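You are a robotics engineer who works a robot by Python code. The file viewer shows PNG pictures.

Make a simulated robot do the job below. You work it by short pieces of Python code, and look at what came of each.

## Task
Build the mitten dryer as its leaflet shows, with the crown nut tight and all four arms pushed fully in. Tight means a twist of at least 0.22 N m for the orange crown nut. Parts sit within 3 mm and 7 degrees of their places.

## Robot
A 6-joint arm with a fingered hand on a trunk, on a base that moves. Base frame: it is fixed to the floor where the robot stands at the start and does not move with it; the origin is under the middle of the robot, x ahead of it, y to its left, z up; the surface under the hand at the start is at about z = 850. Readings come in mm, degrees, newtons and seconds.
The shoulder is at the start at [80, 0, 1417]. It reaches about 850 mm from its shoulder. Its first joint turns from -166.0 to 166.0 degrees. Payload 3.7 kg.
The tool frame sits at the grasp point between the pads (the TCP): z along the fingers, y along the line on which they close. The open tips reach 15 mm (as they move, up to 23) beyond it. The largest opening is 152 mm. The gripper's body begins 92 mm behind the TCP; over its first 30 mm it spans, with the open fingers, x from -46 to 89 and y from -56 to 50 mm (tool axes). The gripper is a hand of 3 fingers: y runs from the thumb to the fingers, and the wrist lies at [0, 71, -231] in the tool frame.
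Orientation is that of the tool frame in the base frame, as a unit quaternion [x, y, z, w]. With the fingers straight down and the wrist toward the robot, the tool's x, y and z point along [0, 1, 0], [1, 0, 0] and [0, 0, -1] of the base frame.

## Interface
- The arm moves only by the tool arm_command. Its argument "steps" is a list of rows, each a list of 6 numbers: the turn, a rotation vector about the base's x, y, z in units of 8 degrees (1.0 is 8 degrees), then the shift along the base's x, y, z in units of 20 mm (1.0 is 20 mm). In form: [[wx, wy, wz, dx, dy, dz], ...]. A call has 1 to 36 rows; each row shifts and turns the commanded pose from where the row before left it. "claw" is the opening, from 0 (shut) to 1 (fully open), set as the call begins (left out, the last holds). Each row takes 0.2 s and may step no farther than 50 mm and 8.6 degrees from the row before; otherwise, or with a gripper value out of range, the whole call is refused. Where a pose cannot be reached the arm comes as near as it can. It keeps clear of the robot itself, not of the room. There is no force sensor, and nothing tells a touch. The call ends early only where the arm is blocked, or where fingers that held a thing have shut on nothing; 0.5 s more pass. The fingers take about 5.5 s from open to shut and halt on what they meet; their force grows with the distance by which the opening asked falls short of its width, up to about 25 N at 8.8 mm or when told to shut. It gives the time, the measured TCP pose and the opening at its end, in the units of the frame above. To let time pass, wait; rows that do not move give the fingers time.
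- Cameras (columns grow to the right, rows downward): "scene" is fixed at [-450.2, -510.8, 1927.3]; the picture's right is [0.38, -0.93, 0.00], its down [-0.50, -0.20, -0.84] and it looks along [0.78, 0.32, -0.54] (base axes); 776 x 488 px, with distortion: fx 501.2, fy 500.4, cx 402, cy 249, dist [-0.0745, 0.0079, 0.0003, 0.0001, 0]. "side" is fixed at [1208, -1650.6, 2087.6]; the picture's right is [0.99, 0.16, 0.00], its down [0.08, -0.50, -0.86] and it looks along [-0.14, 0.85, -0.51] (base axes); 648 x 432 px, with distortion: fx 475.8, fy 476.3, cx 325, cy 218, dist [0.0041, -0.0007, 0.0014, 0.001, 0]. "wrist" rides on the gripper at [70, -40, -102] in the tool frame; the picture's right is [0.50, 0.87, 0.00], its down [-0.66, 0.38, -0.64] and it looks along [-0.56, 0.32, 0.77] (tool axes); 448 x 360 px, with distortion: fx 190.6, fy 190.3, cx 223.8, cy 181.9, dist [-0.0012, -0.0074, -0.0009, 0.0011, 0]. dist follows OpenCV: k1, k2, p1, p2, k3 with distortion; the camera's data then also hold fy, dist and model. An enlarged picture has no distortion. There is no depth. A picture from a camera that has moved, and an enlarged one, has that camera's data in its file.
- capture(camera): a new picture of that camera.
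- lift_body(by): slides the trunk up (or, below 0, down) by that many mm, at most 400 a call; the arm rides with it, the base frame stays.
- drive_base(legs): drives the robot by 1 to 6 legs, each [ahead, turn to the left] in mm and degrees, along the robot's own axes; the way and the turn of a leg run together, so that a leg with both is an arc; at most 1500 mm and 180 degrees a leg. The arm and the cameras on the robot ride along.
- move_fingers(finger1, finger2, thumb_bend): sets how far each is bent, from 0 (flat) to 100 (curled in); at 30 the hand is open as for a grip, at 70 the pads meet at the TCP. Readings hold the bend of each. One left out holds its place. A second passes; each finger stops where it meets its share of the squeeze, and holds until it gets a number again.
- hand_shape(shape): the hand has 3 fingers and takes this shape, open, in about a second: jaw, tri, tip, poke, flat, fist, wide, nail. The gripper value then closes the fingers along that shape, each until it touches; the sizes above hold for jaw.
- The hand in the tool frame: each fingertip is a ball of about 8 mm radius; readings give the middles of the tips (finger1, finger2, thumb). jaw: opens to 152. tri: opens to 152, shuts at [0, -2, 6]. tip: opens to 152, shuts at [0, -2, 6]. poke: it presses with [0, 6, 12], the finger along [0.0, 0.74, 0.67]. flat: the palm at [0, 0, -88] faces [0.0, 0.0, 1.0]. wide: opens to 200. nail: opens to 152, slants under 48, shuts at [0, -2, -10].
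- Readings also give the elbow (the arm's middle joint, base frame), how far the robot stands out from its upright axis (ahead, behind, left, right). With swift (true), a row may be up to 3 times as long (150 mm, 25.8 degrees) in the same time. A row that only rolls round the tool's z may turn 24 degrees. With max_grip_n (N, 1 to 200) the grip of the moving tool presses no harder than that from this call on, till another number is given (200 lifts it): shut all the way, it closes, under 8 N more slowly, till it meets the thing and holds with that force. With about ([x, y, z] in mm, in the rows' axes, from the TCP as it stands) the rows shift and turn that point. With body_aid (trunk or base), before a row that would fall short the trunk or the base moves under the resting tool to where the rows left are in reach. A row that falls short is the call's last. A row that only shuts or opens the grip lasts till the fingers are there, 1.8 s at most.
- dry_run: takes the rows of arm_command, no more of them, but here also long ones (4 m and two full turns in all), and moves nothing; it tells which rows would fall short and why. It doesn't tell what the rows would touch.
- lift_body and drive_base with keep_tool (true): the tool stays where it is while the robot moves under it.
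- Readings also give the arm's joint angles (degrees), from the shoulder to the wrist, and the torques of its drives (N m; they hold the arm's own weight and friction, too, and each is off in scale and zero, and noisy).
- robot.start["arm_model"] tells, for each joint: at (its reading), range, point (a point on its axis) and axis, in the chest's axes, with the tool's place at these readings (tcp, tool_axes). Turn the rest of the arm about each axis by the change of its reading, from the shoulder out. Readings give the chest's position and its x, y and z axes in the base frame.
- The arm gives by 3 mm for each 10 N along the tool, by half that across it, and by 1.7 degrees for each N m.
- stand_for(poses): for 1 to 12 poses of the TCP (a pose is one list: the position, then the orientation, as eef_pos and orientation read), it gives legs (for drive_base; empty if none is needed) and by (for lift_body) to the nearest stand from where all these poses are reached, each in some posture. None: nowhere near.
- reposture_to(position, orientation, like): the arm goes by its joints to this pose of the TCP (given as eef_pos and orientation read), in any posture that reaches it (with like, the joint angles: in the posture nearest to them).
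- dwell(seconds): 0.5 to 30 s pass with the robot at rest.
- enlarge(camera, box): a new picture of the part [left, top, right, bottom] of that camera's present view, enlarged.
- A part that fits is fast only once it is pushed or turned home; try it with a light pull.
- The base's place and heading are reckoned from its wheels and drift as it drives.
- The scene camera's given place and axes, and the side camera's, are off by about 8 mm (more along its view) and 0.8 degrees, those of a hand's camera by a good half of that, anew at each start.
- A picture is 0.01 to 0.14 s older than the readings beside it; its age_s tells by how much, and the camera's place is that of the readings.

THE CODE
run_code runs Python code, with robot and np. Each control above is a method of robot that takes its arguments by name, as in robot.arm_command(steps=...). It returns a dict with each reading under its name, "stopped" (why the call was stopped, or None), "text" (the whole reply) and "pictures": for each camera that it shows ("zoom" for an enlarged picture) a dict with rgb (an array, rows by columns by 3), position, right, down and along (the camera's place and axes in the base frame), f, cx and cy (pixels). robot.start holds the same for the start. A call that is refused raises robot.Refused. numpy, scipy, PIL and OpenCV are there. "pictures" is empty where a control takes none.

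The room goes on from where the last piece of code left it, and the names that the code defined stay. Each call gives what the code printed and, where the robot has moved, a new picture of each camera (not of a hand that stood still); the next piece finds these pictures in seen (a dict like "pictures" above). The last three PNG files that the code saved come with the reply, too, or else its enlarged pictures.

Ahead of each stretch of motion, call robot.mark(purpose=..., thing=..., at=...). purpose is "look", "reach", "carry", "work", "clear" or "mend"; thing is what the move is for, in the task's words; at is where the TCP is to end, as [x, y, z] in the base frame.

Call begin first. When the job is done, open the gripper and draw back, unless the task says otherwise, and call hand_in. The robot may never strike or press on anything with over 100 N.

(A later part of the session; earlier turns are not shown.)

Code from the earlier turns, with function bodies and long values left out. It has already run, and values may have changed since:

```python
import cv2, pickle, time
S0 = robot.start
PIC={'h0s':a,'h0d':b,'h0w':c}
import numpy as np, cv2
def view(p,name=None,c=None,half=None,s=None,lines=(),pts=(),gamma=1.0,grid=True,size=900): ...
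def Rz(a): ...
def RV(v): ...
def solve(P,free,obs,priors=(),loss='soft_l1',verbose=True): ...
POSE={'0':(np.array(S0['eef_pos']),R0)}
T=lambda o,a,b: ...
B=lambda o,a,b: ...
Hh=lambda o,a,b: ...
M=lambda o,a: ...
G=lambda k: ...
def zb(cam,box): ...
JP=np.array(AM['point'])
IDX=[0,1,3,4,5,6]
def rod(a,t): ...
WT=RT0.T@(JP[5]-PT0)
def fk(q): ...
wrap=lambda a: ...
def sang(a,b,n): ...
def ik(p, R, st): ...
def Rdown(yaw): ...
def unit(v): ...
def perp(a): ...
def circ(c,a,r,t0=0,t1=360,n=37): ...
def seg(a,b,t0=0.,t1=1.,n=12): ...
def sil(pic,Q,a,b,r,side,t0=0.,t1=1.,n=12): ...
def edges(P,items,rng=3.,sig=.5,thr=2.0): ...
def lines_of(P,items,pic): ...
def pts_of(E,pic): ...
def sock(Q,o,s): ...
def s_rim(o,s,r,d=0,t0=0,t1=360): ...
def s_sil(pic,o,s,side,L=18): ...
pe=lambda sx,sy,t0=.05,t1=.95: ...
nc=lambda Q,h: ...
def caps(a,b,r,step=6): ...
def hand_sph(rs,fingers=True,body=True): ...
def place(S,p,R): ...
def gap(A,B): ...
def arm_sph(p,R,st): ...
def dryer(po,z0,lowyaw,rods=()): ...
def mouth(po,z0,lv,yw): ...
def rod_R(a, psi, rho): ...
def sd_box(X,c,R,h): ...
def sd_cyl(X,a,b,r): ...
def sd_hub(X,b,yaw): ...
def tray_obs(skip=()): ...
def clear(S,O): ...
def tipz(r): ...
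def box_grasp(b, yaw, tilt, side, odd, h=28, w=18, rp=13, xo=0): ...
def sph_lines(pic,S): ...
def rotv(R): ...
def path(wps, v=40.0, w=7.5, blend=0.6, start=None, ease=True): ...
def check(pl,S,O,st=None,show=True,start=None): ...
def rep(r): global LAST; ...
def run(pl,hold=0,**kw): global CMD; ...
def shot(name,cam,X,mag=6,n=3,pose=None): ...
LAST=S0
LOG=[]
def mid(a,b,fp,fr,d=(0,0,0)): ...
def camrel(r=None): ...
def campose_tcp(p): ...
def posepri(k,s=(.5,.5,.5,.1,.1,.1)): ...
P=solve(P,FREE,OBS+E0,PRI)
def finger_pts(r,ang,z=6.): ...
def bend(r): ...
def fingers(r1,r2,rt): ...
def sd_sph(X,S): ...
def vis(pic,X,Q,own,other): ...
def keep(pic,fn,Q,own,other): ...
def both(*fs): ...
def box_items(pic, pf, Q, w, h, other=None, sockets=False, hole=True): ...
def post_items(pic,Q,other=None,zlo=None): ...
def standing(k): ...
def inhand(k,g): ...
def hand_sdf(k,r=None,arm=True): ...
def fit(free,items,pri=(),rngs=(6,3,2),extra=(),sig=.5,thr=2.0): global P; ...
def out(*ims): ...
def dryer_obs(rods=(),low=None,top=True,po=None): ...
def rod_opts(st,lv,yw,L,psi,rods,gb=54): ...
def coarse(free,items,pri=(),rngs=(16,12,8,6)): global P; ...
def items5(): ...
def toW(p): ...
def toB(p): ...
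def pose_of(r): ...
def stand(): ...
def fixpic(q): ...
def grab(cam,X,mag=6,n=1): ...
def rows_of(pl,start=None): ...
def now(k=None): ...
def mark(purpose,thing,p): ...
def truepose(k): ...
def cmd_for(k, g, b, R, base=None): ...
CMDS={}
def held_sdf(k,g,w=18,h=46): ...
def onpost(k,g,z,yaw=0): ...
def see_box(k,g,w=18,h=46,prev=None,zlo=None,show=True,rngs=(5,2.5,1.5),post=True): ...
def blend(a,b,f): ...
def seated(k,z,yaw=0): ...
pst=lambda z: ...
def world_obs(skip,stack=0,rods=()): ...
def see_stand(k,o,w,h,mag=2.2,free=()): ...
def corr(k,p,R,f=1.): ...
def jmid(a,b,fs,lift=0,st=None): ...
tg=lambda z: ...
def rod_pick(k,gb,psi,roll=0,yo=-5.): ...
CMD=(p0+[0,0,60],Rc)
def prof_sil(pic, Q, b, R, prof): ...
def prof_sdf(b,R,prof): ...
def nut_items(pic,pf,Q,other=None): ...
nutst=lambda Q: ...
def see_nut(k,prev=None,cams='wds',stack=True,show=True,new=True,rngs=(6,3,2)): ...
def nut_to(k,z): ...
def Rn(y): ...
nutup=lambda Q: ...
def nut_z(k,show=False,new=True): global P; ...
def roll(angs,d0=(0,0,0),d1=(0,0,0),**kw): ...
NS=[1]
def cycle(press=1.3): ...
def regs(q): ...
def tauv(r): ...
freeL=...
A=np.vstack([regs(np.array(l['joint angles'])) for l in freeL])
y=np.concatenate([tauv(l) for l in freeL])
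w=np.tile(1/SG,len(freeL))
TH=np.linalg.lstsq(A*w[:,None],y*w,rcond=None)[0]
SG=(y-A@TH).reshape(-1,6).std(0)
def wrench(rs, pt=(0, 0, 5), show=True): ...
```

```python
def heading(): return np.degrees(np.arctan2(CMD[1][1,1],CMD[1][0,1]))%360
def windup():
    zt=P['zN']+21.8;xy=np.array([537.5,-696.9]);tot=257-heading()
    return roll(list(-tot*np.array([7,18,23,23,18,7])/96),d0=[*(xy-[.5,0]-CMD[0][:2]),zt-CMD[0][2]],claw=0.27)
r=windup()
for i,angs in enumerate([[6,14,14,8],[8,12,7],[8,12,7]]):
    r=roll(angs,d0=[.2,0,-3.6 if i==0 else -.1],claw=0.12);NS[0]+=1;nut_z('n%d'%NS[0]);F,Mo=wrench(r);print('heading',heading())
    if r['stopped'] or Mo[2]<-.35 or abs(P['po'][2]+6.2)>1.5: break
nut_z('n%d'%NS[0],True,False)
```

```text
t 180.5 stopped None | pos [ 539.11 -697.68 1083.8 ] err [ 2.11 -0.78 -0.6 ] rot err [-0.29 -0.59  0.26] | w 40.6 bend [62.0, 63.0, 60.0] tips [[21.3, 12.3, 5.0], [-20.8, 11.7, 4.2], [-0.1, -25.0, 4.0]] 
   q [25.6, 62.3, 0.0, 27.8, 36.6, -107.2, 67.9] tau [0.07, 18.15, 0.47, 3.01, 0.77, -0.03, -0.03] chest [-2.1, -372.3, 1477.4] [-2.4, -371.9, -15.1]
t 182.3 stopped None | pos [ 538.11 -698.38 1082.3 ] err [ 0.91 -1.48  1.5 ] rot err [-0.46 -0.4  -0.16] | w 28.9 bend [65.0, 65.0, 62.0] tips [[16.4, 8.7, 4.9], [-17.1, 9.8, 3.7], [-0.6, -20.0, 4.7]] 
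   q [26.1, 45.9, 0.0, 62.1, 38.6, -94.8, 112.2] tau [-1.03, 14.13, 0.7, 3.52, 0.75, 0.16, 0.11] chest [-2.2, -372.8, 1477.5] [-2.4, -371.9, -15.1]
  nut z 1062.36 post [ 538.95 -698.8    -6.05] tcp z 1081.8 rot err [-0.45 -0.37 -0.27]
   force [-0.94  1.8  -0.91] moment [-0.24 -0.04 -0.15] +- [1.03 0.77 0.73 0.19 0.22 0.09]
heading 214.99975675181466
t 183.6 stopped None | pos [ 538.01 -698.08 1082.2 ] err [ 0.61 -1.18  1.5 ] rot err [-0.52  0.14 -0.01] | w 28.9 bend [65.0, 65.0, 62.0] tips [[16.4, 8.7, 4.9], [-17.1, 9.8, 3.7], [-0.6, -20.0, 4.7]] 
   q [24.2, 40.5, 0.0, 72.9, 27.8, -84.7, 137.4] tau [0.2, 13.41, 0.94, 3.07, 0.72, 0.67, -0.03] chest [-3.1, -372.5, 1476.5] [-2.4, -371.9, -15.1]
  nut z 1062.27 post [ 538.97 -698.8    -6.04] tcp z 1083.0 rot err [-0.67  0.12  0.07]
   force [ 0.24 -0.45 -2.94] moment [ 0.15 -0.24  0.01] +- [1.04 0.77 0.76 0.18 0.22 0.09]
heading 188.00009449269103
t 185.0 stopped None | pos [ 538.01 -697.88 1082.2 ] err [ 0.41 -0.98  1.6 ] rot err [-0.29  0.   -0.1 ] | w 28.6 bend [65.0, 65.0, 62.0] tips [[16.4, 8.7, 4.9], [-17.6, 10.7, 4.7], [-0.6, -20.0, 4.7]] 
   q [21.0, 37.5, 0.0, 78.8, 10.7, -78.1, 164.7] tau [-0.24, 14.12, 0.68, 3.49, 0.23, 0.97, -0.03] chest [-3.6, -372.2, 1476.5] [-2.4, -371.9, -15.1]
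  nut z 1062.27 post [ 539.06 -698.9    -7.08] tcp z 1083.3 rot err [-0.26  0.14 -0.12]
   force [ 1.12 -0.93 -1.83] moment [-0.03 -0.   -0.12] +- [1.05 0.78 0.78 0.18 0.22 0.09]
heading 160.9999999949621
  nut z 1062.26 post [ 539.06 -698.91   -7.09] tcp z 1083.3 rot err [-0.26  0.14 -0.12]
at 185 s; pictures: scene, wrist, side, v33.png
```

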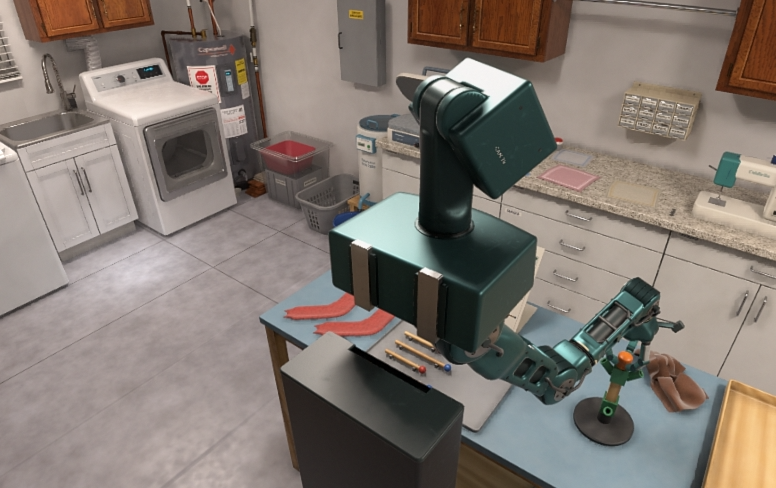

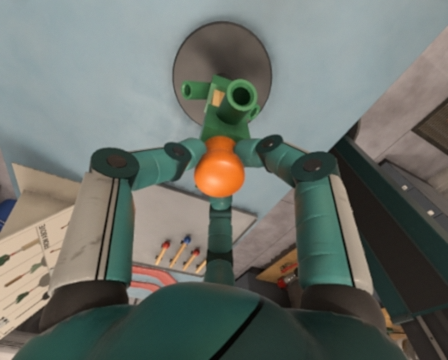

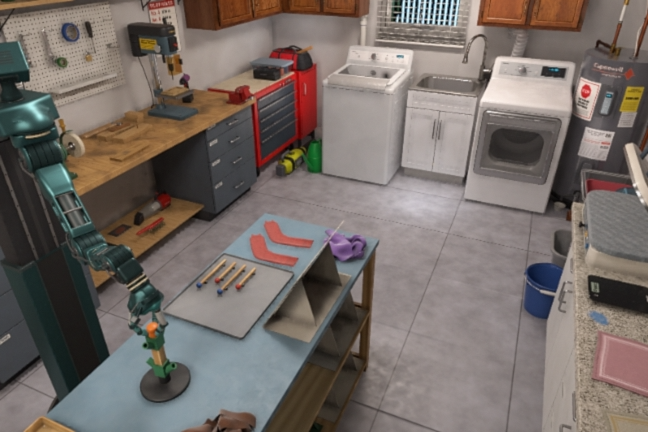

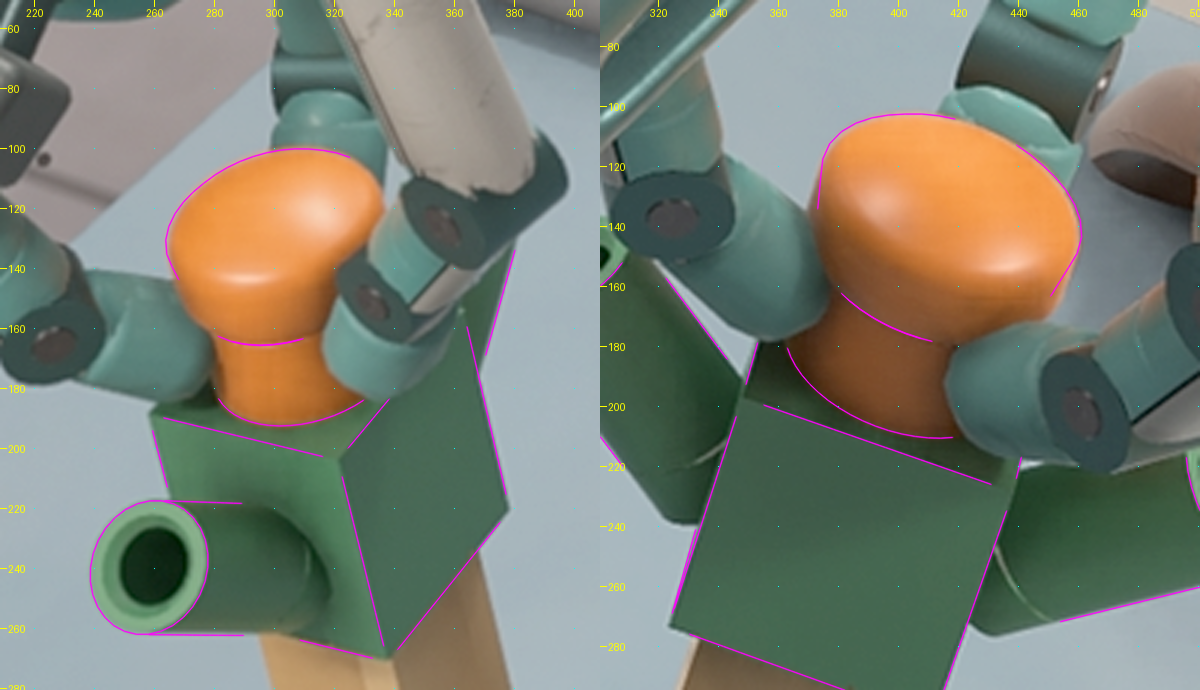

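```python
def windup(to=257):
    zt=P['zN']+22.3;xy=np.array([537.5,-696.9]);tot=to-heading()
    return roll(list(-tot*np.array([7,18,23,23,18,7])/96),d0=[*(xy-[.3,0]-CMD[0][:2]),zt-CMD[0][2]],claw=0.29)
r=windup(250)
for i in range(7):
    r=roll([6,6],d0=[.05,0,-4.5 if i==0 else -.03],claw=0.12);NS[0]+=1;nut_z('n%d'%NS[0]);F,Mo=wrench(r);print('heading',heading())
    if r['stopped'] or Mo[2]<-.45 or abs(P['po'][2]+7.1)>2: break
nut_z('n%d'%NS[0],True,False)
```

```text
t 187.8 stopped None | pos [ 538.71 -697.38 1085.6 ] err [ 1.51 -0.48  1.04] rot err [-0.27 -0.36  0.31] | w 43.2 bend [58.0, 58.0, 59.0] tips [[26.1, 14.9, 5.2], [-26.2, 15.7, 5.8], [0.3, -29.9, 5.4]] 
   q [25.9, 58.5, 0.0, 36.3, 38.9, -106.9, 76.6] tau [-0.37, 17.27, 0.81, 3.31, 0.8, 0.1, -0.08] chest [-1.9, -372.7, 1477.6] [-2.4, -371.9, -15.1]
t 189.3 stopped None | pos [ 539.31 -698.48 1083.8 ] err [ 2.06 -1.58  3.74] rot err [-0.34 -0.58 -0.15] | w 29.2 bend [65.0, 65.0, 62.0] tips [[16.5, 9.5, 5.5], [-16.9, 10.2, 4.6], [-0.5, -20.0, 4.4]] 
   q [26.3, 53.2, 0.0, 46.9, 40.8, -103.3, 89.5] tau [0.11, 15.22, 0.29, 2.7, 0.72, 0.34, -0.01] chest [-2.2, -372.4, 1477.1] [-2.4, -371.9, -15.1]
  nut z 1062.00 post [ 539.02 -698.86   -7.52] tcp z 1081.9 rot err [-0.43 -0.62 -0.22]
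   force [ 0.16 -0.44 -2.82] moment [ 0.09 -0.1  -0.14] +- [1.03 0.76 0.71 0.19 0.22 0.1 ]
heading 237.99933112011018
t 190.4 stopped None | pos [ 539.21 -698.28 1083.5 ] err [ 1.91 -1.38  3.47] rot err [-0.65 -0.33  0.07] | w 29.1 bend [65.0, 65.0, 62.0] tips [[16.5, 9.5, 5.5], [-16.9, 10.2, 4.6], [-0.5, -20.0, 4.4]] 
   q [26.2, 49.2, 0.0, 55.4, 40.3, -99.1, 101.4] tau [0.0, 14.7, 0.96, 3.41, 0.74, 0.41, 0.02] chest [-2.1, -372.4, 1477.0] [-2.4, -371.9, -15.1]
  nut z 1061.95 post [ 539.02 -698.85   -7.78] tcp z 1082.9 rot err [-0.65 -0.4   0.04]
   force [-0.36  0.11 -1.74] moment [-0.04 -0.18 -0.18] +- [1.03 0.77 0.72 0.19 0.22 0.09]
heading 225.99955118011314
t 191.5 stopped None | pos [ 539.21 -698.18 1083.4 ] err [ 1.86 -1.28  3.4 ] rot err [-0.66 -0.29  0.17] | w 29.1 bend [65.0, 65.0, 62.0] tips [[16.5, 9.5, 5.5], [-16.9, 10.2, 4.6], [-0.5, -20.0, 4.4]] 
   q [25.9, 45.8, 0.0, 62.3, 38.2, -94.4, 112.6] tau [-0.11, 13.84, 0.81, 2.99, 0.45, 0.4, -0.01] chest [-2.3, -372.3, 1477.1] [-2.4, -371.9, -15.1]
  nut z 1062.13 post [ 539.01 -698.87   -7.97] tcp z 1082.1 rot err [-0.76 -0.41  0.14]
   force [-0.42 -0.15 -2.93] moment [-0.1  -0.06 -0.14] +- [1.03 0.77 0.73 0.19 0.22 0.09]
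heading 213.99977452987966
t 192.6 stopped None | pos [ 539.11 -698.08 1083.3 ] err [ 1.71 -1.18  3.33] rot err [-0.63 -0.41 -0.12] | w 29.3 bend [65.0, 65.0, 62.0] tips [[16.5, 9.5, 5.5], [-16.9, 10.2, 4.6], [-0.5, -20.0, 4.4]] 
   q [25.4, 42.9, 0.0, 68.1, 34.4, -89.5, 124.1] tau [0.19, 13.76, 1.1, 3.16, 0.23, 0.53, -0.01] chest [-2.2, -372.2, 1477.0] [-2.4, -371.9, -15.1]
  nut z 1061.93 post [ 539.01 -698.8    -8.25] tcp z 1082.3 rot err [-0.61 -0.27 -0.03]
   force [-0.63 -0.66 -2.54] moment [-0.13 -0.03 -0.21] +- [1.03 0.77 0.74 0.19 0.22 0.09]
heading 201.99996255117608
t 193.7 stopped None | pos [ 539.11 -697.98 1083.3 ] err [ 1.66 -1.08  3.36] rot err [-0.62  0.21  0.1 ] | w 29.3 bend [65.0, 65.0, 62.0] tips [[16.5, 9.5, 5.5], [-16.9, 10.2, 4.6], [-0.5, -20.0, 4.4]] 
   q [24.3, 40.9, 0.0, 72.2, 28.8, -85.4, 135.5] tau [-0.24, 13.7, 0.56, 3.17, 0.42, 0.35, 0.11] chest [-1.9, -372.2, 1477.0] [-2.4, -371.9, -15.1]
  nut z 1061.90 post [ 539.05 -698.83   -8.5 ] tcp z 1081.6 rot err [-0.68  0.28  0.14]
   force [-1.    0.54 -1.55] moment [-0.08 -0.   -0.18] +- [1.04 0.77 0.76 0.18 0.22 0.09]
heading 190.00008273379882
t 194.8 stopped None | pos [ 538.51 -699.08 1082.1 ] err [ 1.01 -2.18  2.19] rot err [-0.49 -0.17  0.02] | w 29.2 bend [65.0, 65.0, 62.0] tips [[16.5, 9.5, 5.5], [-16.9, 10.2, 4.6], [-0.5, -20.0, 4.4]] 
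   q [23.1, 38.9, 0.0, 76.1, 22.2, -81.7, 147.1] tau [-0.27, 12.78, 1.11, 2.47, 0.18, 0.4, 0.16] chest [-1.8, -372.5, 1477.0] [-2.4, -371.9, -15.1]
  nut z 1061.97 post [ 539.07 -698.84   -8.72] tcp z 1083.2 rot err [-0.68 -0.04  0.06]
   force [-0.27  0.16 -3.57] moment [-0.05  0.1  -0.3 ] +- [1.04 0.77 0.77 0.18 0.22 0.09]
heading 178.00011429662806
t 195.9 stopped None | pos [ 538.81 -699.08 1082.1 ] err [ 1.26 -2.18  2.22] rot err [-0.51  0.27  0.48] | w 29.2 bend [65.0, 65.0, 62.0] tips [[16.5, 9.5, 5.5], [-17.1, 10.0, 5.5], [-0.5, -20.0, 4.4]] 
   q [21.6, 37.9, 0.0, 78.1, 14.4, -78.9, 158.9] tau [0.02, 13.4, 0.4, 3.53, -0.16, 0.86, -0.11] chest [-1.9, -371.9, 1477.0] [-2.4, -371.9, -15.1]
  nut z 1061.99 post [ 539.11 -698.85   -8.9 ] tcp z 1082.2 rot err [-0.54  0.12  0.47]
   force [-0.07 -1.08 -2.28] moment [-0.25  0.   -0.26] +- [1.05 0.77 0.78 0.18 0.22 0.09]
heading 166.00005178117152
  nut z 1061.99 post [ 539.11 -698.85   -8.9 ] tcp z 1082.2 rot err [-0.54  0.12  0.47]
at 196 s; pictures: scene, wrist, side, v34.png
```

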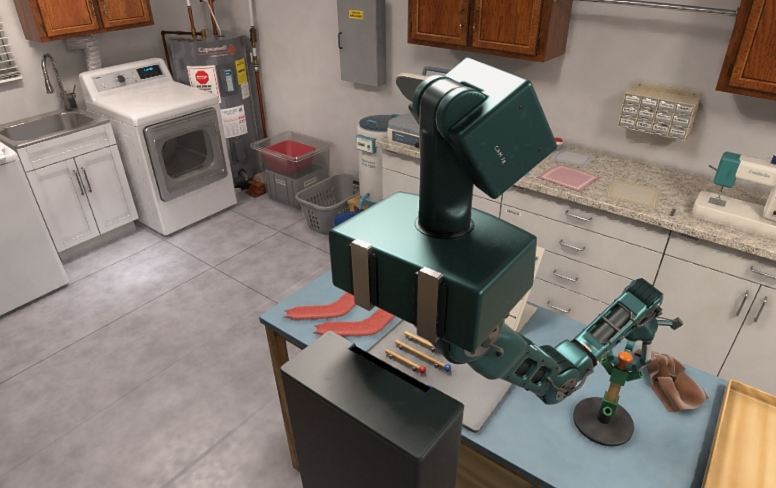

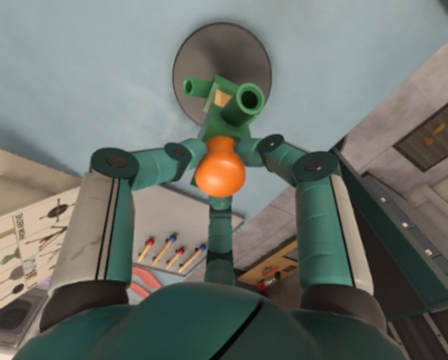

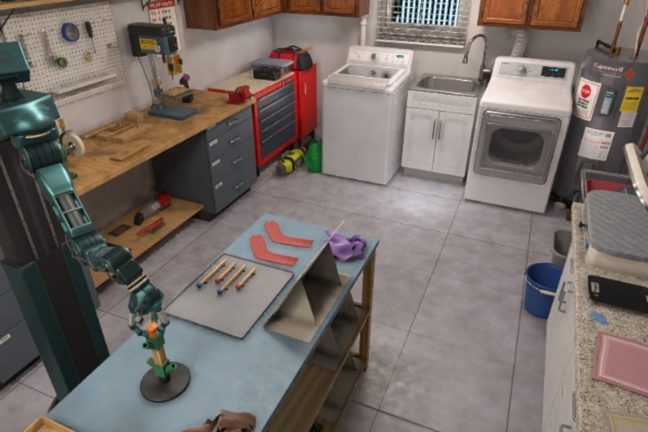

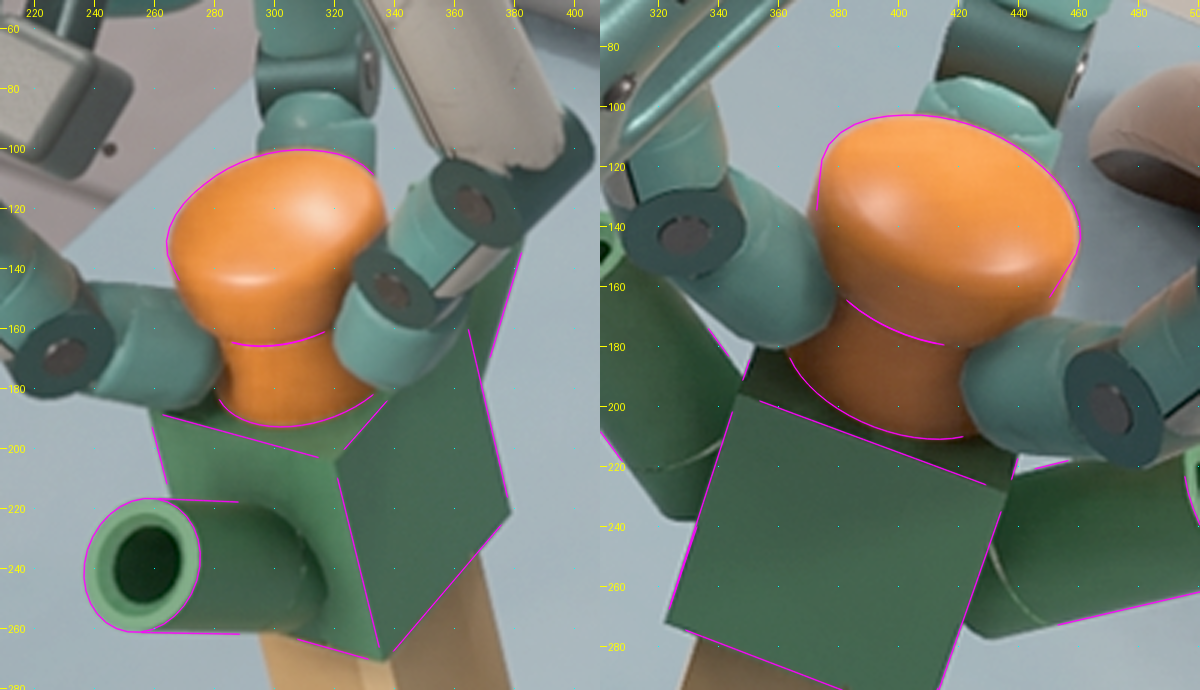

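```python
def see_stack(k,show=True,new=True,rods=()):
    global P
    if new: now(k);P['e_'+k]=np.array([-.5,-1,.5,0,0,0])
    shot('D'+k,'side',[*P['po'][:2],985],6,3);shot('S'+k,'scene',[*P['po'][:2],985],5.5,3);hs=hand_sdf(k);O=world_obs([],4,rods);I=[];ro=[v for n,v in O.items() if n.startswith('rod')]
    sh=lambda f:(lambda X:f(X)+1.0)
    for c in 'DS':
        I+=box_items(c+k,seated('B','zB',90),P,18,46,both(hs,O['nut'],*ro),True,False)+box_items(c+k,seated('A','zA'),P,18,46,both(hs,O['spc'],O['h1'],*ro),True,False)+box_items(c+k,seated('S','zS'),P,13,70,both(hs,O['h1'],*ro),False,False)
    po0=P['po'][2]
    fit(['po','zA','yA','zS','yS','zB','yB'],I,[lambda Q:(Q['po'][2]-po0)/.001],rngs=(5,3,2),thr=1.5)
    print('yaws: lower %.2f spacer %.2f upper %.2f'%tuple(P['po'][2]+P[n] for n in ('yA','yS','yB')))
    if show: out(*[view(PIC[c+k],c=[*P['po'][:2],985],half=(150,210),s=2,gamma=.7,lines=lines_of(P,I,c+k)) for c in 'DS'])
P['yB']=P['yB']+P['po'][2]+7.0;P['po'][2]=-7.0
see_stack('30')
rs=[LAST]+[robot.dwell(seconds=.5) for i in range(3)]
for x in rs: print(x['joint torques'])
wrench(rs)
```

```text
cam tcp [ 539.53 -696.69 1082.16] - cmd [1.98 0.21 2.27] [-0.54  0.12  0.47]
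rms 0.64 n 722
  po [ 539.51 -698.88   -7.  ] +- [0.03 0.03 0.  ]
  zA 899.91 +- 0.05
  yA -0.27 +- 0.09
  zS 946.08 +- 0.12
  yS -1.68 +- 0.28
  zB 1015.89 +- 0.06
  yB -2.41 +- 0.1
yaws: lower -7.27 spacer -8.68 upper -9.41
[0.02, 13.4, 0.4, 3.53, -0.16, 0.86, -0.11]
[1.04, 14.79, 0.46, 3.07, -0.03, 0.7, -0.05]
[1.12, 14.26, 0.72, 2.81, -0.18, 0.8, 0.01]
[1.13, 14.46, 1.0, 3.67, -0.21, 0.67, 0.05]
   force [-0.1  -2.05 -1.51] moment [ 0.08  0.12 -0.25] +- [0.78 0.53 0.42 0.13 0.18 0.05]
at 197 s; pictures: scene, wrist, side, v35.png
```

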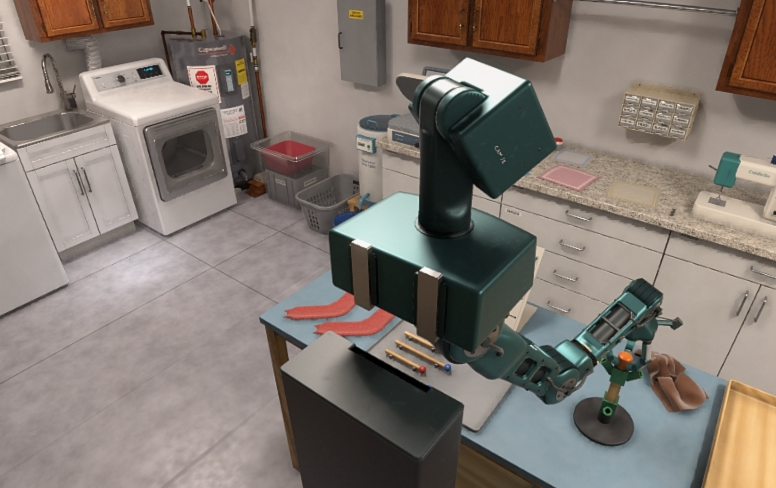

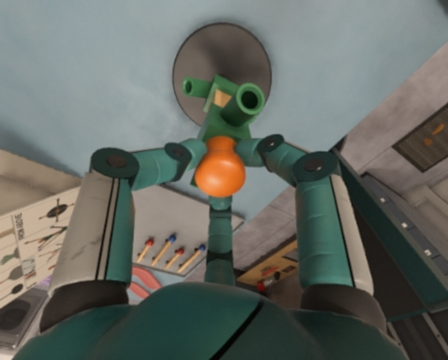

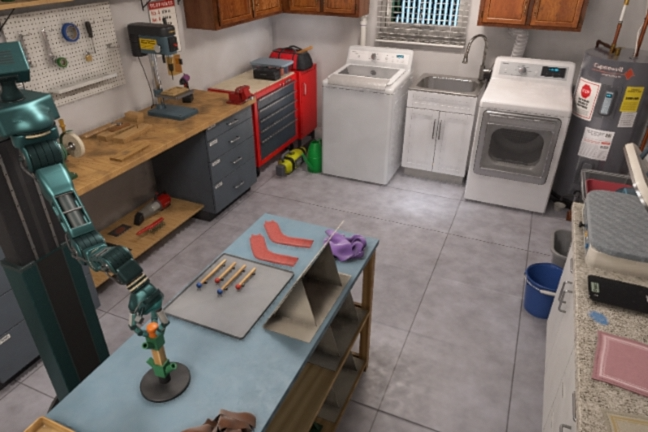

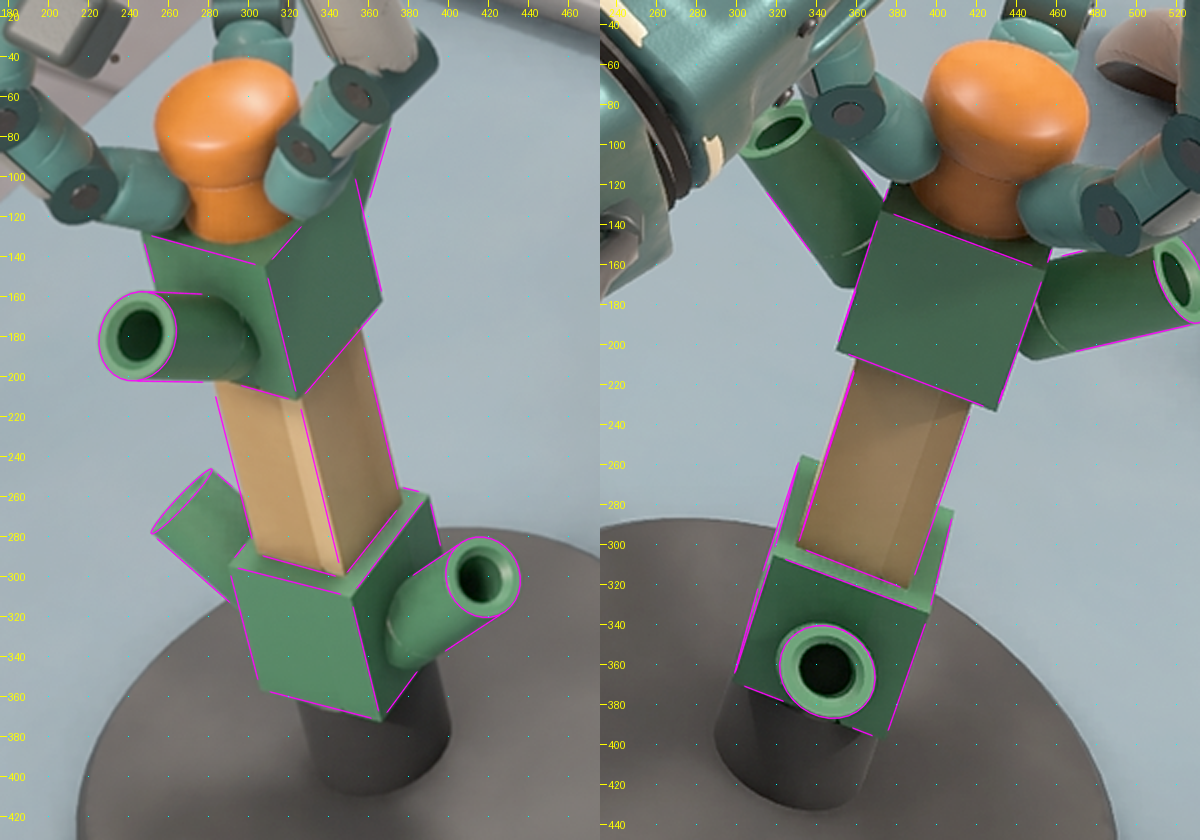

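```python
def yaws(k):
    global P
    POSE[k]=campose_tcp(fixpic(robot.capture(camera='wrist')['pictures']['wrist']));P['e_'+k]=np.array([-.5,-1,.5,0,0,0]);CMDS[k]=CMD
    shot('D'+k,'side',[*P['po'][:2],995],6,2);shot('S'+k,'scene',[*P['po'][:2],995],5.5,2);hs=hand_sdf(k);O=world_obs([],4);I=[]
    for c in 'DS': I+=box_items(c+k,seated('B','zB',90),P,18,46,both(hs,O['nut']),True,False)+box_items(c+k,seated('A','zA'),P,18,46,both(hs,O['spc'],O['h1']),True,False)+nut_items(c+k,lambda Q:(np.array([539.35,-698.75,Q['zN']]),np.eye(3)),P,hs)
    for g in (8,5,3,2): P=solve(P,['yA','yB','zN'],edges(P,I,g,.5,1.5),verbose=False)
    print('   yaws: lower %.2f upper %.2f nut z %.2f'%(P['po'][2]+P['yA'],P['po'][2]+P['yB'],P['zN']),'rot err',rotv(POSE[k][1]@CMD[1].T));return I
r=windup(250);wrench(r)
for i in range(6):
    r=roll([7,7],d0=[.05,0,-5 if i==0 else -.03],claw=0.12);NS[0]+=1;k='n%d'%NS[0];I=yaws(k);F,Mo=wrench(r);print('heading',heading())
    if r['stopped'] or Mo[2]<-.55 or P['yA']<-2.2 or P['yB']-P['yA']<-3.8: break
out(*[view(PIC[c+k],c=[*P['po'][:2],985],half=(150,210),s=2,gamma=.7,lines=lines_of(P,I,c+k)) for c in 'DS'])
```

```text
t 200.0 stopped None | pos [ 539.11 -698.18 1084.  ] err [ 1.91 -1.28 -0.29] rot err [-0.53 -0.55  0.2 ] | w 45.4 bend [59.0, 59.0, 58.0] tips [[25.8, 15.4, 6.3], [-26.0, 15.6, 5.9], [-0.5, -29.3, 5.9]] 
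   q [25.9, 58.0, 0.0, 37.2, 38.9, -107.0, 76.8] tau [-0.64, 16.74, 0.78, 3.25, 0.81, -0.14, -0.01] chest [-2.7, -372.9, 1477.6] [-2.4, -371.9, -15.1]
   force [-0.44  0.6   0.08] moment [-0.08  0.01  0.01] +- [1.03 0.76 0.71 0.19 0.23 0.09]
t 201.6 stopped None | pos [ 539.01 -697.08 1081.2 ] err [ 1.76 -0.18  1.91] rot err [-0.57 -0.51  0.51] | w 30.9 bend [65.0, 65.0, 62.0] tips [[16.9, 10.0, 3.4], [-16.5, 9.1, 4.8], [0.2, -19.9, 3.9]] 
   q [26.2, 52.5, 0.0, 48.3, 40.6, -102.9, 90.9] tau [0.14, 15.41, 0.76, 2.81, 0.76, 0.49, 0.14] chest [-3.0, -373.9, 1477.2] [-2.4, -371.9, -15.1]
   yaws: lower -7.37 upper -9.64 nut z 1061.84 rot err [-0.63 -0.54  0.58]
   force [ 0.38 -0.27 -2.38] moment [ 0.08 -0.09 -0.33] +- [1.03 0.76 0.71 0.19 0.22 0.1 ]
heading 235.99931411823223
t 202.6 stopped None | pos [ 537.91 -696.98 1081.2 ] err [ 0.61 -0.08  1.94] rot err [-0.34 -0.46  0.73] | w 30.8 bend [64.0, 66.0, 62.0] tips [[17.7, 10.3, 3.4], [-16.5, 9.1, 4.8], [0.2, -19.9, 3.9]] 
   q [26.3, 48.2, 0.0, 57.2, 40.2, -97.8, 104.5] tau [0.29, 15.0, 0.47, 2.96, 0.48, 0.64, 0.39] chest [-3.5, -370.6, 1477.9] [-2.4, -371.9, -15.1]
   yaws: lower -7.42 upper -9.78 nut z 1062.00 rot err [-0.21 -0.32  0.71]
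   force [-0.09 -0.19 -1.91] moment [-0.02  0.01 -0.59] +- [1.03 0.77 0.72 0.19 0.22 0.1 ]
heading 221.99957544579934
at 203 s; pictures: scene, wrist, side, v36.png
```

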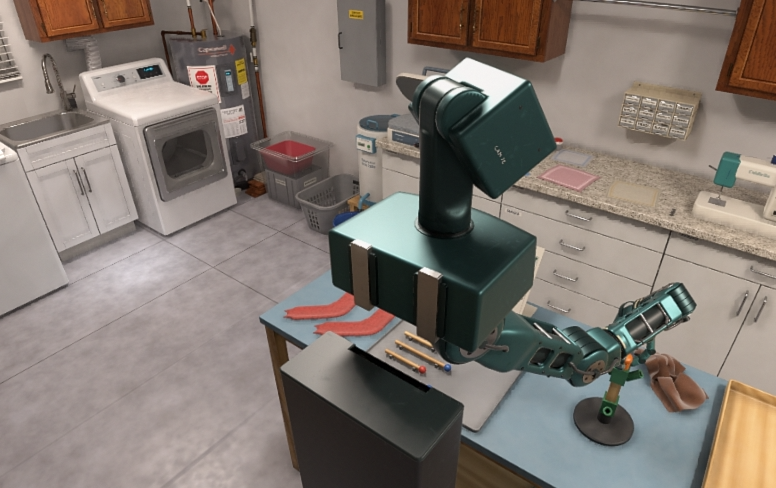

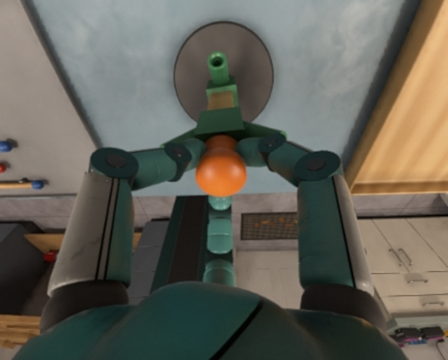

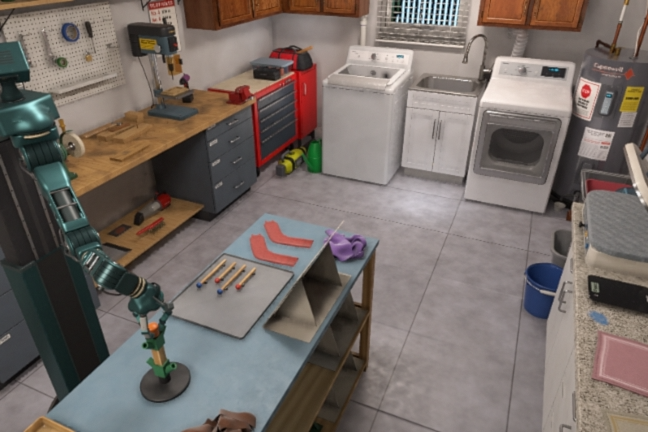

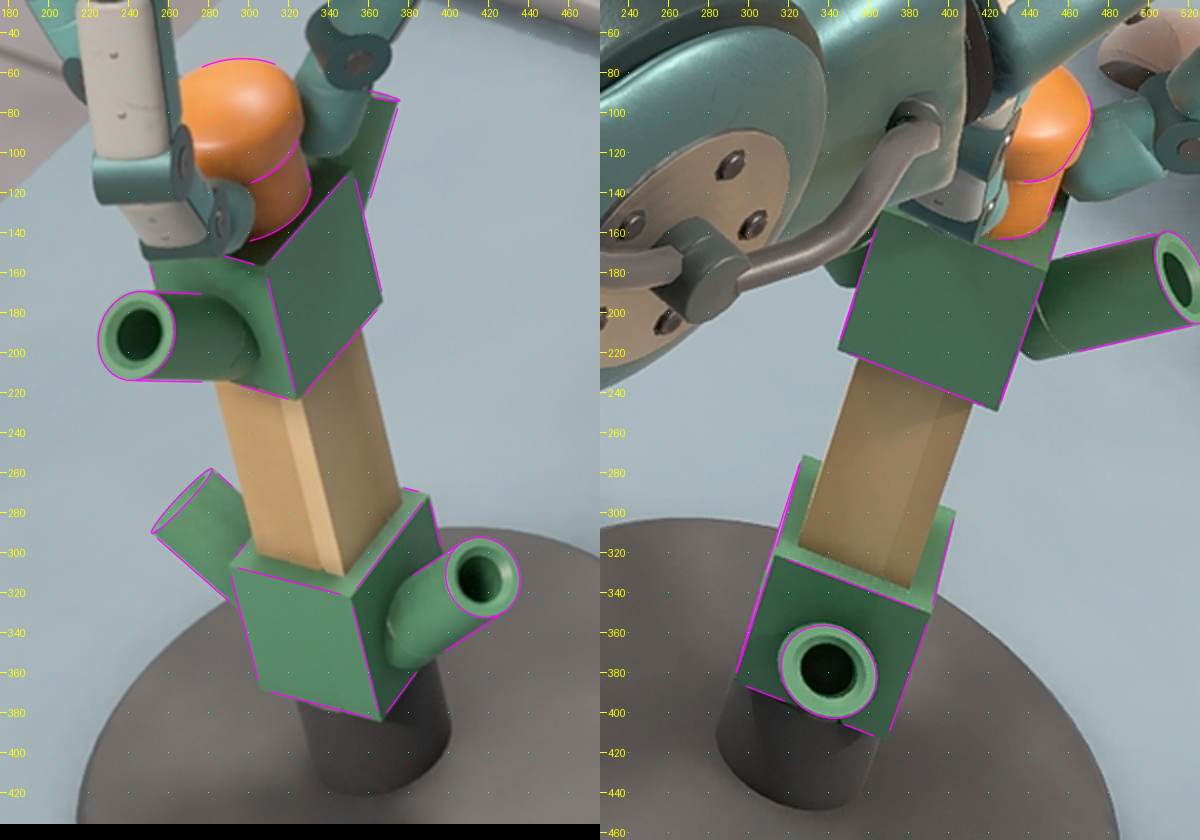

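```python
P['po']=np.array([539.45,-698.8,-7.0]);YL=P['po'][2]+P['yA'];YU=P['po'][2]+P['yB']
HS=hand_sph([19,19,14]);GC=np.array([0,-3.,6.5])
def rod_pick(k,gb,roll=0):
    u=unit((P['e'+k]-P[k])*[1,1,0]);R=rod_R(-u,180,roll);return P[k]+u*gb-R@[0,-3.5,7],R
def rod_ins(lv,yw,L,gb,rho,d=0):
    m,a=mouth(P['po'],P['pz0'],lv,yw);R=rod_R(a,180,rho);return m+a*(L-gb-29+d)-R@GC,R
for z in (1477,1417,1370,1330):
    st=stand();st[2]=z;print('trunk',z)
    print('  picks',[(k,[round(arm_sph(*rod_pick(k,gb,ro),st)[0]) for ro in (0,-10,-20)]) for k,gb in (('b1',85),('b2',85),('r1',62),('r2',62))])
    for lv,yw,L,gb,rods,rhos in [(0,YL,190,85,[],(-60,-70,-80)),(0,YL+180,190,85,[(0,YL,190)],(55,65,75)),(1,YU+90,135,62,[(0,YL,190),(0,YL+180,190),(1,YU+270,135)],(-110,-100,-90,-80)),(1,YU+270,135,62,[(0,YL,190),(0,YL+180,190)],(20,30,45,60))]:
        O=dryer_obs(rods);res=[]
        for rho in rhos:
            p,R=rod_ins(lv,yw,L,gb,rho);m,q,A=arm_sph(p,R,st);m2=arm_sph(*rod_ins(lv,yw,L,gb,rho,55),st)[0]
            res.append((rho,round(m),round(m2),clear(place(hand_sph([29,29,22]),p,R),O),None if A is None else clear(A,O)[0]))
        print('  ',lv,round(yw),res)
```

```text
trunk 1477
  picks [('b1', [55, 48, 29]), ('b2', [-99, -99, -99]), ('r1', [19, -99, -99]), ('r2', [-99, -99, -99])]
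   0 -7 [(-60, 39, 30, (8.2, 'spc'), 95.6), (-70, -99, -99, (16.6, 'spc'), None), (-80, -99, -99, (23.0, 'spc'), None)]
   0 173 [(55, -99, 29, (15.7, 'h1'), None), (65, -99, 33, (23.3, 'h1'), None), (75, -99, 35, (29.1, 'h1'), None)]
   1 80 [(-110, 62, 49, (6.6, 'h1'), 73.3), (-100, 56, 45, (6.8, 'h1'), 63.2), (-90, 41, 40, (6.1, 'nut'), 62.9), (-80, 27, 26, (2.9, 'nut'), 72.6)]
   1 260 [(20, 45, 50, (9.4, 'h1'), 127.0), (30, 51, 50, (9.4, 'h1'), 105.2), (45, 56, 54, (9.3, 'h1'), 73.8), (60, 63, 59, (9.1, 'h1'), 57.5)]
trunk 1417
  picks [('b1', [43, 40, 38]), ('b2', [46, 25, -99]), ('r1', [51, 39, -99]), ('r2', [-99, -99, -99])]
   0 -7 [(-60, 59, 52, (8.2, 'spc'), 95.6), (-70, 44, 32, (16.6, 'spc'), 109.5), (-80, -99, -99, (23.0, 'spc'), None)]
   0 173 [(55, 29, 30, (15.7, 'h1'), 144.4), (65, 33, 36, (23.3, 'h1'), 117.0), (75, 35, 41, (29.1, 'h1'), 86.5)]
   1 80 [(-110, 48, 37, (6.6, 'h1'), 73.3), (-100, 45, 34, (6.8, 'h1'), 63.2), (-90, 34, 33, (6.1, 'nut'), 62.9), (-80, 20, 18, (2.9, 'nut'), 72.6)]
   1 260 [(20, 44, 44, (9.4, 'h1'), 117.3), (30, 42, 42, (9.4, 'h1'), 102.4), (45, 45, 45, (9.3, 'h1'), 73.8), (60, 55, 55, (9.1, 'h1'), 57.5)]
trunk 1370
  picks [('b1', [35, 31, 29]), ('b2', [39, 35, -99]), ('r1', [42, 40, 35]), ('r2', [-99, -99, -99])]
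   0 -7 [(-60, 58, 57, (8.2, 'spc'), 95.6), (-70, 58, 48, (16.6, 'spc'), 109.5), (-80, 36, -99, (23.0, 'spc'), 126.4)]
   0 173 [(55, 30, 24, (15.7, 'h1'), 144.4), (65, 35, 28, (23.3, 'h1'), 117.0), (75, 40, 34, (29.1, 'h1'), 86.5)]
   1 80 [(-110, 38, 28, (6.6, 'h1'), 73.3), (-100, 36, 26, (6.8, 'h1'), 63.2), (-90, 28, 27, (6.1, 'nut'), 62.9), (-80, 15, 13, (2.9, 'nut'), 72.0)]
   1 260 [(20, 39, 41, (9.4, 'h1'), 106.4), (30, 36, 38, (9.4, 'h1'), 95.6), (45, 38, 40, (9.3, 'h1'), 73.7), (60, 47, 49, (9.1, 'h1'), 57.5)]
trunk 1330
  picks [('b1', [28, 24, 21]), ('b2', [35, 32, 31]), ('r1', [35, 33, 34]), ('r2', [37, -99, -99])]
   0 -7 [(-60, 50, 50, (8.2, 'spc'), 95.6), (-70, 55, 55, (16.6, 'spc'), 109.5), (-80, 50, 35, (23.0, 'spc'), 126.4)]
   0 173 [(55, 28, 15, (15.7, 'h1'), 119.9), (65, 32, 20, (23.3, 'h1'), 102.4), (75, 37, 26, (29.1, 'h1'), 86.5)]
   1 80 [(-110, 31, 22, (6.6, 'h1'), 67.4), (-100, 30, 21, (6.8, 'h1'), 63.2), (-90, 24, 21, (6.1, 'nut'), 62.9), (-80, 11, 8, (2.9, 'nut'), 69.3)]
   1 260 [(20, 36, 39, (9.4, 'h1'), 95.3), (30, 33, 35, (9.4, 'h1'), 87.5), (45, 34, 36, (9.3, 'h1'), 71.0), (60, 41, 44, (9.1, 'h1'), 57.5)]
at 203 s; pictures: none, as the robot has not moved
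```

```python
lib12=r'''
def swing(a,b,x,long,n=10):
    v=rotv(b[1]@a[1].T);th=np.linalg.norm(v)
    if long: v=v*(th-360)/th
    W=[]
    for f in np.linspace(0,1,n+1)[1:-1]:
        s=np.sin(np.pi*f);s2=np.sin(2*np.pi*f);W.append((a[0]+(b[0]-a[0])*f+x[:3]*s+x[6:9]*s2,RV(x[3:6]*s+x[9:12]*s2)@RV(v*f)@a[1]))
    return W+[(b[0],b[1])]
def swing_cost(a,b,x,long,S,O,st,need=25,n=14):
    W=swing(a,b,x,long,n);c=0;pp,Rp=a[:2];qp=arm_sph(pp,Rp,st)[1]
    for i,(p,R) in enumerate(W):
        dp,dr=np.linalg.norm(p-pp),np.linalg.norm(rotv(R@Rp.T));c+=np.hypot(dp/40,dr/8.3)+dp/50;m,q,A=arm_sph(p,R,st);pp,Rp=p,R
        if q is None: c+=60+.5*(np.linalg.norm(p+R@WT-st[:3]-Rz(st[3])@JP[1])-600);continue
        dq=np.abs(q-qp).max();c+=max(0,10-m)*1.5+max(0,dq-32)*.5;qp=q
        if i<n-1: c+=max(0,min(need,12+6*min(i+1,n-1-i))-clear(place(S,p,R),O)[0])*.6+max(0,30-clear(A,O)[0])*.6
    return c
def find_swing(a,b,S,O,st=None,long=None,iters=14,need=28,seed=0):
    st=stand() if st is None else st;rng=np.random.default_rng(seed)
    if long is None: long=abs(arm_sph(*a[:2],st)[1][6]-arm_sph(*b[:2],st)[1][6])>190
    J=jmid(a,b,(.25,.5,.75),st=st);W=swing(a,b,np.zeros(12),long,4);dv=[rotv(j[1]@w[1].T) for j,w in zip(J,W)]
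    mu=np.zeros(12);mu[2]=20;mu[3:6]=dv[1];mu[9:12]=(dv[0]-dv[2])/2;sd=np.array([35,35,35,10,10,10,15,15,15,6,6,6.]);S=S[::2];best=(1e9,mu)
    for it in range(iters):
        X=np.vstack([mu,mu+sd*rng.standard_normal((28,12))]);C=np.array([swing_cost(a,b,x,long,S,O,st,need) for x in X]);o=np.argsort(C)[:7]
        if C[o[0]]<best[0]: best=(C[o[0]],X[o[0]])
        sd=.6*sd+.4*np.sqrt(((X[o]-mu)**2).mean(0));mu=X[o].mean(0)
    print('long',long,'cost %.1f'%best[0],best[1].round(0));return swing(a,b,best[1],long,14)
'''
open('lib12.py','w').write(lib12);exec(lib12)
t0=time.time();DONE=['hA','hB','sp','nu'];O=world_obs(DONE,4)
up=(CMD[0]+[0,0,42],CMD[1]);pk=rod_pick('b1',80);hi=(pk[0]+[0,0,40+147]-[1.3,-1.2,0],pk[1]);lo=(pk[0]+[0,0,40]-[1.3,-1.2,0],pk[1])
S=hand_sph([29,29,29])
for tgt in (hi,lo):
    W=find_swing(up,tgt,S,O);pl=path([(*up,14)]+W,v=42,w=8.4);check(pl[3:],S,O,show=False,start=pl[2]);print(time.time()-t0)
    if tgt is hi: plhi=pl
```

```text
long True cost 52.4 [ 25. -22.  -2.  13. -63. -19.  12.  13.  10. -29.  -8.  -4.]
rows 40 min margin 10 hand (3.1, 'nut') arm (200.6, 'nut') max dq 9
7.265166521072388
long True cost 53.3 [ 17.  25. -20.  13. -59. -12.   8.  46.   1. -33.  -6.  -3.]
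rows 40 min margin 10 hand (1.9, 'nut') arm (195.4, 'nut') max dq 10
14.86595368385315
at 203 s; pictures: none, as the robot has not moved
```

```python
up=(CMD[0]+[0,0,48],CMD[1]);W=find_swing(up,hi,S,O);pl=path(W,v=42,w=8.5,start=up,blend=.45);print(len(pl))
check(pl,S,O,show=False,start=up)
def runlong(pl,**kw):
    if len(pl)<=36: return run(pl,**kw)
    h=len(pl)-36 if len(pl)<41 else len(pl)//2;r=run(pl[:h],**kw)
    return r if r['stopped'] else run(pl[h:])
def dry(pl):
    d=robot.dry_run(steps=rows_of(pl if len(pl)<=36 else pl[(len(pl)+1)%2::2]))['text'];print(d.split('\n')[0]);return d.startswith('every')
pl0=path([up],v=14);extra=max(0,len(pl)-36)
if dry(pl0+pl):
    mark('clear','crown nut',up[0]);r=run([CMD]+pl0+pl[:extra],claw=0.31)
    mark('reach','first blue arm',pk[0]);r=run(pl[extra:],claw=0.26)
    if not r['stopped']:
        CMD=(CMD[0]-[0,0,147],CMD[1]);r=rep(robot.lift_body(by=-147))
now('31')
```

```text
long True cost 52.3 [ 24. -10.  -7.  12. -64.  -4.   4.   5.   3. -27.  -8. -12.]
40
rows 40 min margin 10 hand (15.4, 'nut') arm (204.3, 'nut') max dq 10
every row is in reach
t 206.2 stopped None | pos [ 540.92 -653.68 1120.5 ] err [ 0.61 -0.52 -1.17] rot err [-0.41 -0.23 -0.17] | w 47.4 bend [58.0, 58.0, 57.0] tips [[27.5, 16.0, 6.1], [-27.9, 15.8, 6.5], [0.1, -32.8, 5.9]] 
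   q [23.5, 33.1, 0.0, 92.9, 43.9, -104.9, 94.4] tau [-0.79, 13.59, 1.37, 3.63, 0.88, 0.46, -0.07] chest [-1.4, -372.8, 1477.5] [-2.4, -371.9, -15.1]
t 213.8 stopped None | pos [ 479.56 -151.91 1062.2 ] err [ 0.66 -0.68  0.42] rot err [-0.56  0.72  0.06] | w 39.0 bend [60.0, 60.0, 60.0] tips [[23.9, 14.3, 6.9], [-24.0, 13.7, 6.0], [0.1, -28.1, 5.5]] 
   q [-52.6, 25.9, 0.0, 95.9, -30.7, -94.6, -138.4] tau [-0.01, 11.72, 1.44, 3.44, -0.11, 0.49, 0.02] chest [-1.4, -372.4, 1477.5] [-2.4, -371.9, -15.1]
t 216.1 stopped None | pos [ 480.06 -151.81  916.5 ] err [ 1.16 -0.58  1.72] rot err [-0.44  0.38  0.22] | w 39.0 bend [60.0, 60.0, 60.0] tips [[23.9, 14.3, 6.9], [-24.0, 13.7, 6.0], [0.1, -28.1, 5.5]] 
   q [-52.6, 25.9, 0.0, 96.2, -30.6, -94.8, -138.4] tau [-0.41, 11.77, 1.32, 2.89, -0.14, 0.56, 0.03] chest [-2.9, -372.3, 1329.4] [-2.4, -371.9, -15.1]
cam tcp [ 480.87 -151.61  917.26] - cmd [ 1.97 -0.38  2.47] [-0.43  0.6  -0.1 ]
at 216 s; pictures: scene, wrist, side
```

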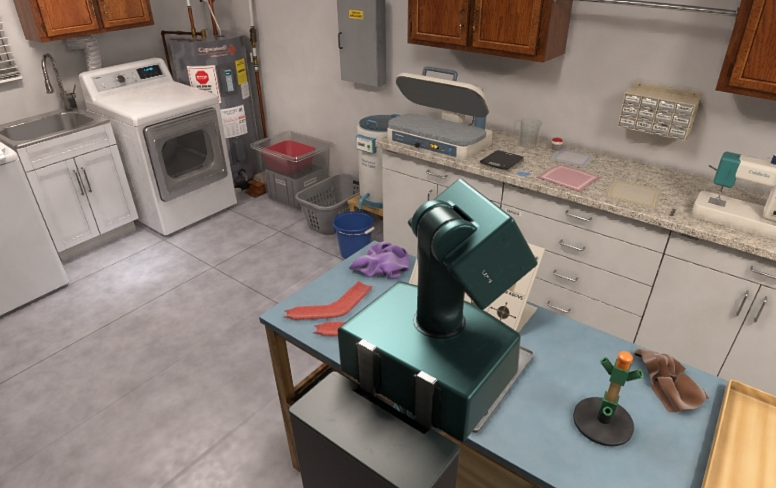

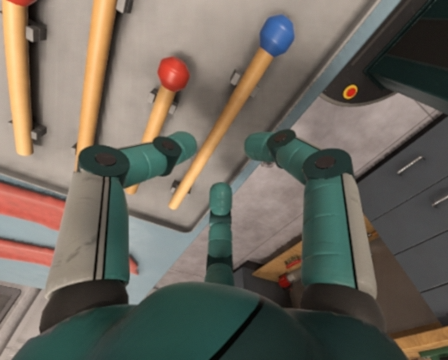

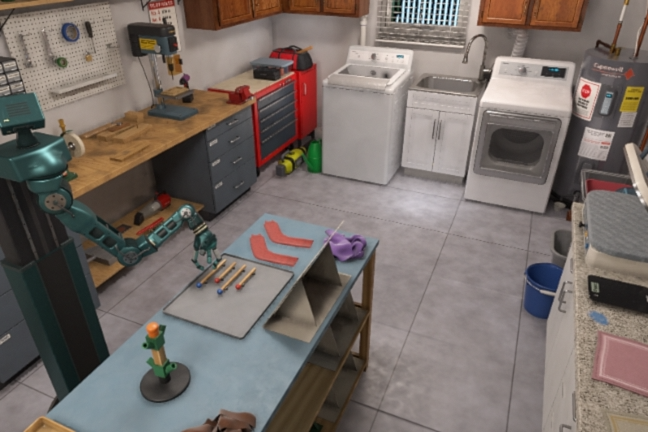

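```python
lib13=r'''
KNOB=[(6,-10),(10.3,-4),(10.9,1),(10.3,4),(5,11)]
def frame_z(a):
    a=unit(a);u=unit(np.cross([.3,.5,.81],a)) if False else unit(np.cross(REFV,a));return np.stack([u,np.cross(a,u),a],1)
REFV=np.array([0,0,1.])
RL={'b1':190.,'b2':190.,'r1':135.,'r2':135.}
def lying(k): return lambda Q:(Q[k]-unit(Q[k]-Q['e'+k])*RL[k],frame_z(Q[k]-Q['e'+k]))
def rod_sdf(b,R,L): return both(lambda X:sd_cyl(X,b,b+R[:,2]*L,6),prof_sdf(b,R,[(r,h+L) for r,h in KNOB]))
def rod_items(pic,pf,Q,L,other=None,t0=3,end=True):
    b,R=pf(Q);W=lambda X:(lambda Q:pf(Q)[0]+X@pf(Q)[1].T);own=rod_sdf(b,R,L);res=[];shaft=lambda X:sd_cyl(X,b,b+R[:,2]*(L-11),6)
    for sd in (1,-1):
        X=(sil(pic,Q,b+R[:,2]*t0,b+R[:,2]*(L-16),6,sd,n=48)-b)@R
        for j in range(4): res+=keep(pic,W(X[12*j:12*j+12]),Q,own,other)
    res+=keep(pic,W(prof_sil(pic,Q,b,R,[(r,h+L) for r,h in KNOB])),Q,own,both(other,shaft))
    if end:
        X=prof_sil(pic,Q,b,R,[(5,0),(6,1.),(6,6)]);ok=X[:-1,2]<1.2;i=np.argmax(~ok);X=np.roll(X[:-1],-i,0)[np.roll(ok,-i)];res+=keep(pic,W(X),Q,own,other)
    return res
'''
open('lib13.py','w').write(lib13);exec(lib13)
shot('wa31','wrist',P['b1']+[5,25,0],2.6,2,'31');shot('wb31','wrist',P['eb1']-[8,30,0],4,2,'31');shot('wc31','wrist',P['r1'],2.6,2,'31');shot('d31','side',P['b1']+[40,90,20],6,2)
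hs=hand_sdf('31');I=[]
for pic,k in (('wa31','b1'),('wb31','b1'),('wc31','r1'),('wc31','b2'),('d31','b1')): I+=rod_items(pic,lying(k),P,RL[k],hs)
pr=[posepri('31',(2,2,1,.1,.1,.15))];coarse(['e_31'],I,pr,(10,8));fit(['e_31'],I,pr,rngs=(4,2));print('true-cmd',truepose('31')[0]-CMD[0],rotv(truepose('31')[1]@CMD[1].T))
out(*[view(PIC[k],s=2,lines=lines_of(P,I,k)) for k in ('wa31','wb31')])
I0=rod_items('arm0s',lying('b1'),P,190)+rod_items('arm0s',lying('r1'),P,135)
out(*[view(PIC['arm0s'],c=P[k],half=38,s=6,lines=lines_of(P,I0,'arm0s')) for k in ('b1','eb1','r1','er1')])
```

```text
rms 0.68 n 364
  e_31 [-1.57 -0.24  0.47  0.17 -0.07  0.1 ] +- [0.1  0.11 0.11 0.06 0.09 0.02]
true-cmd [ 0.39 -0.62  2.94] [-0.26  0.53  0.  ]
at 216 s; pictures: v37.png, v38.png
```

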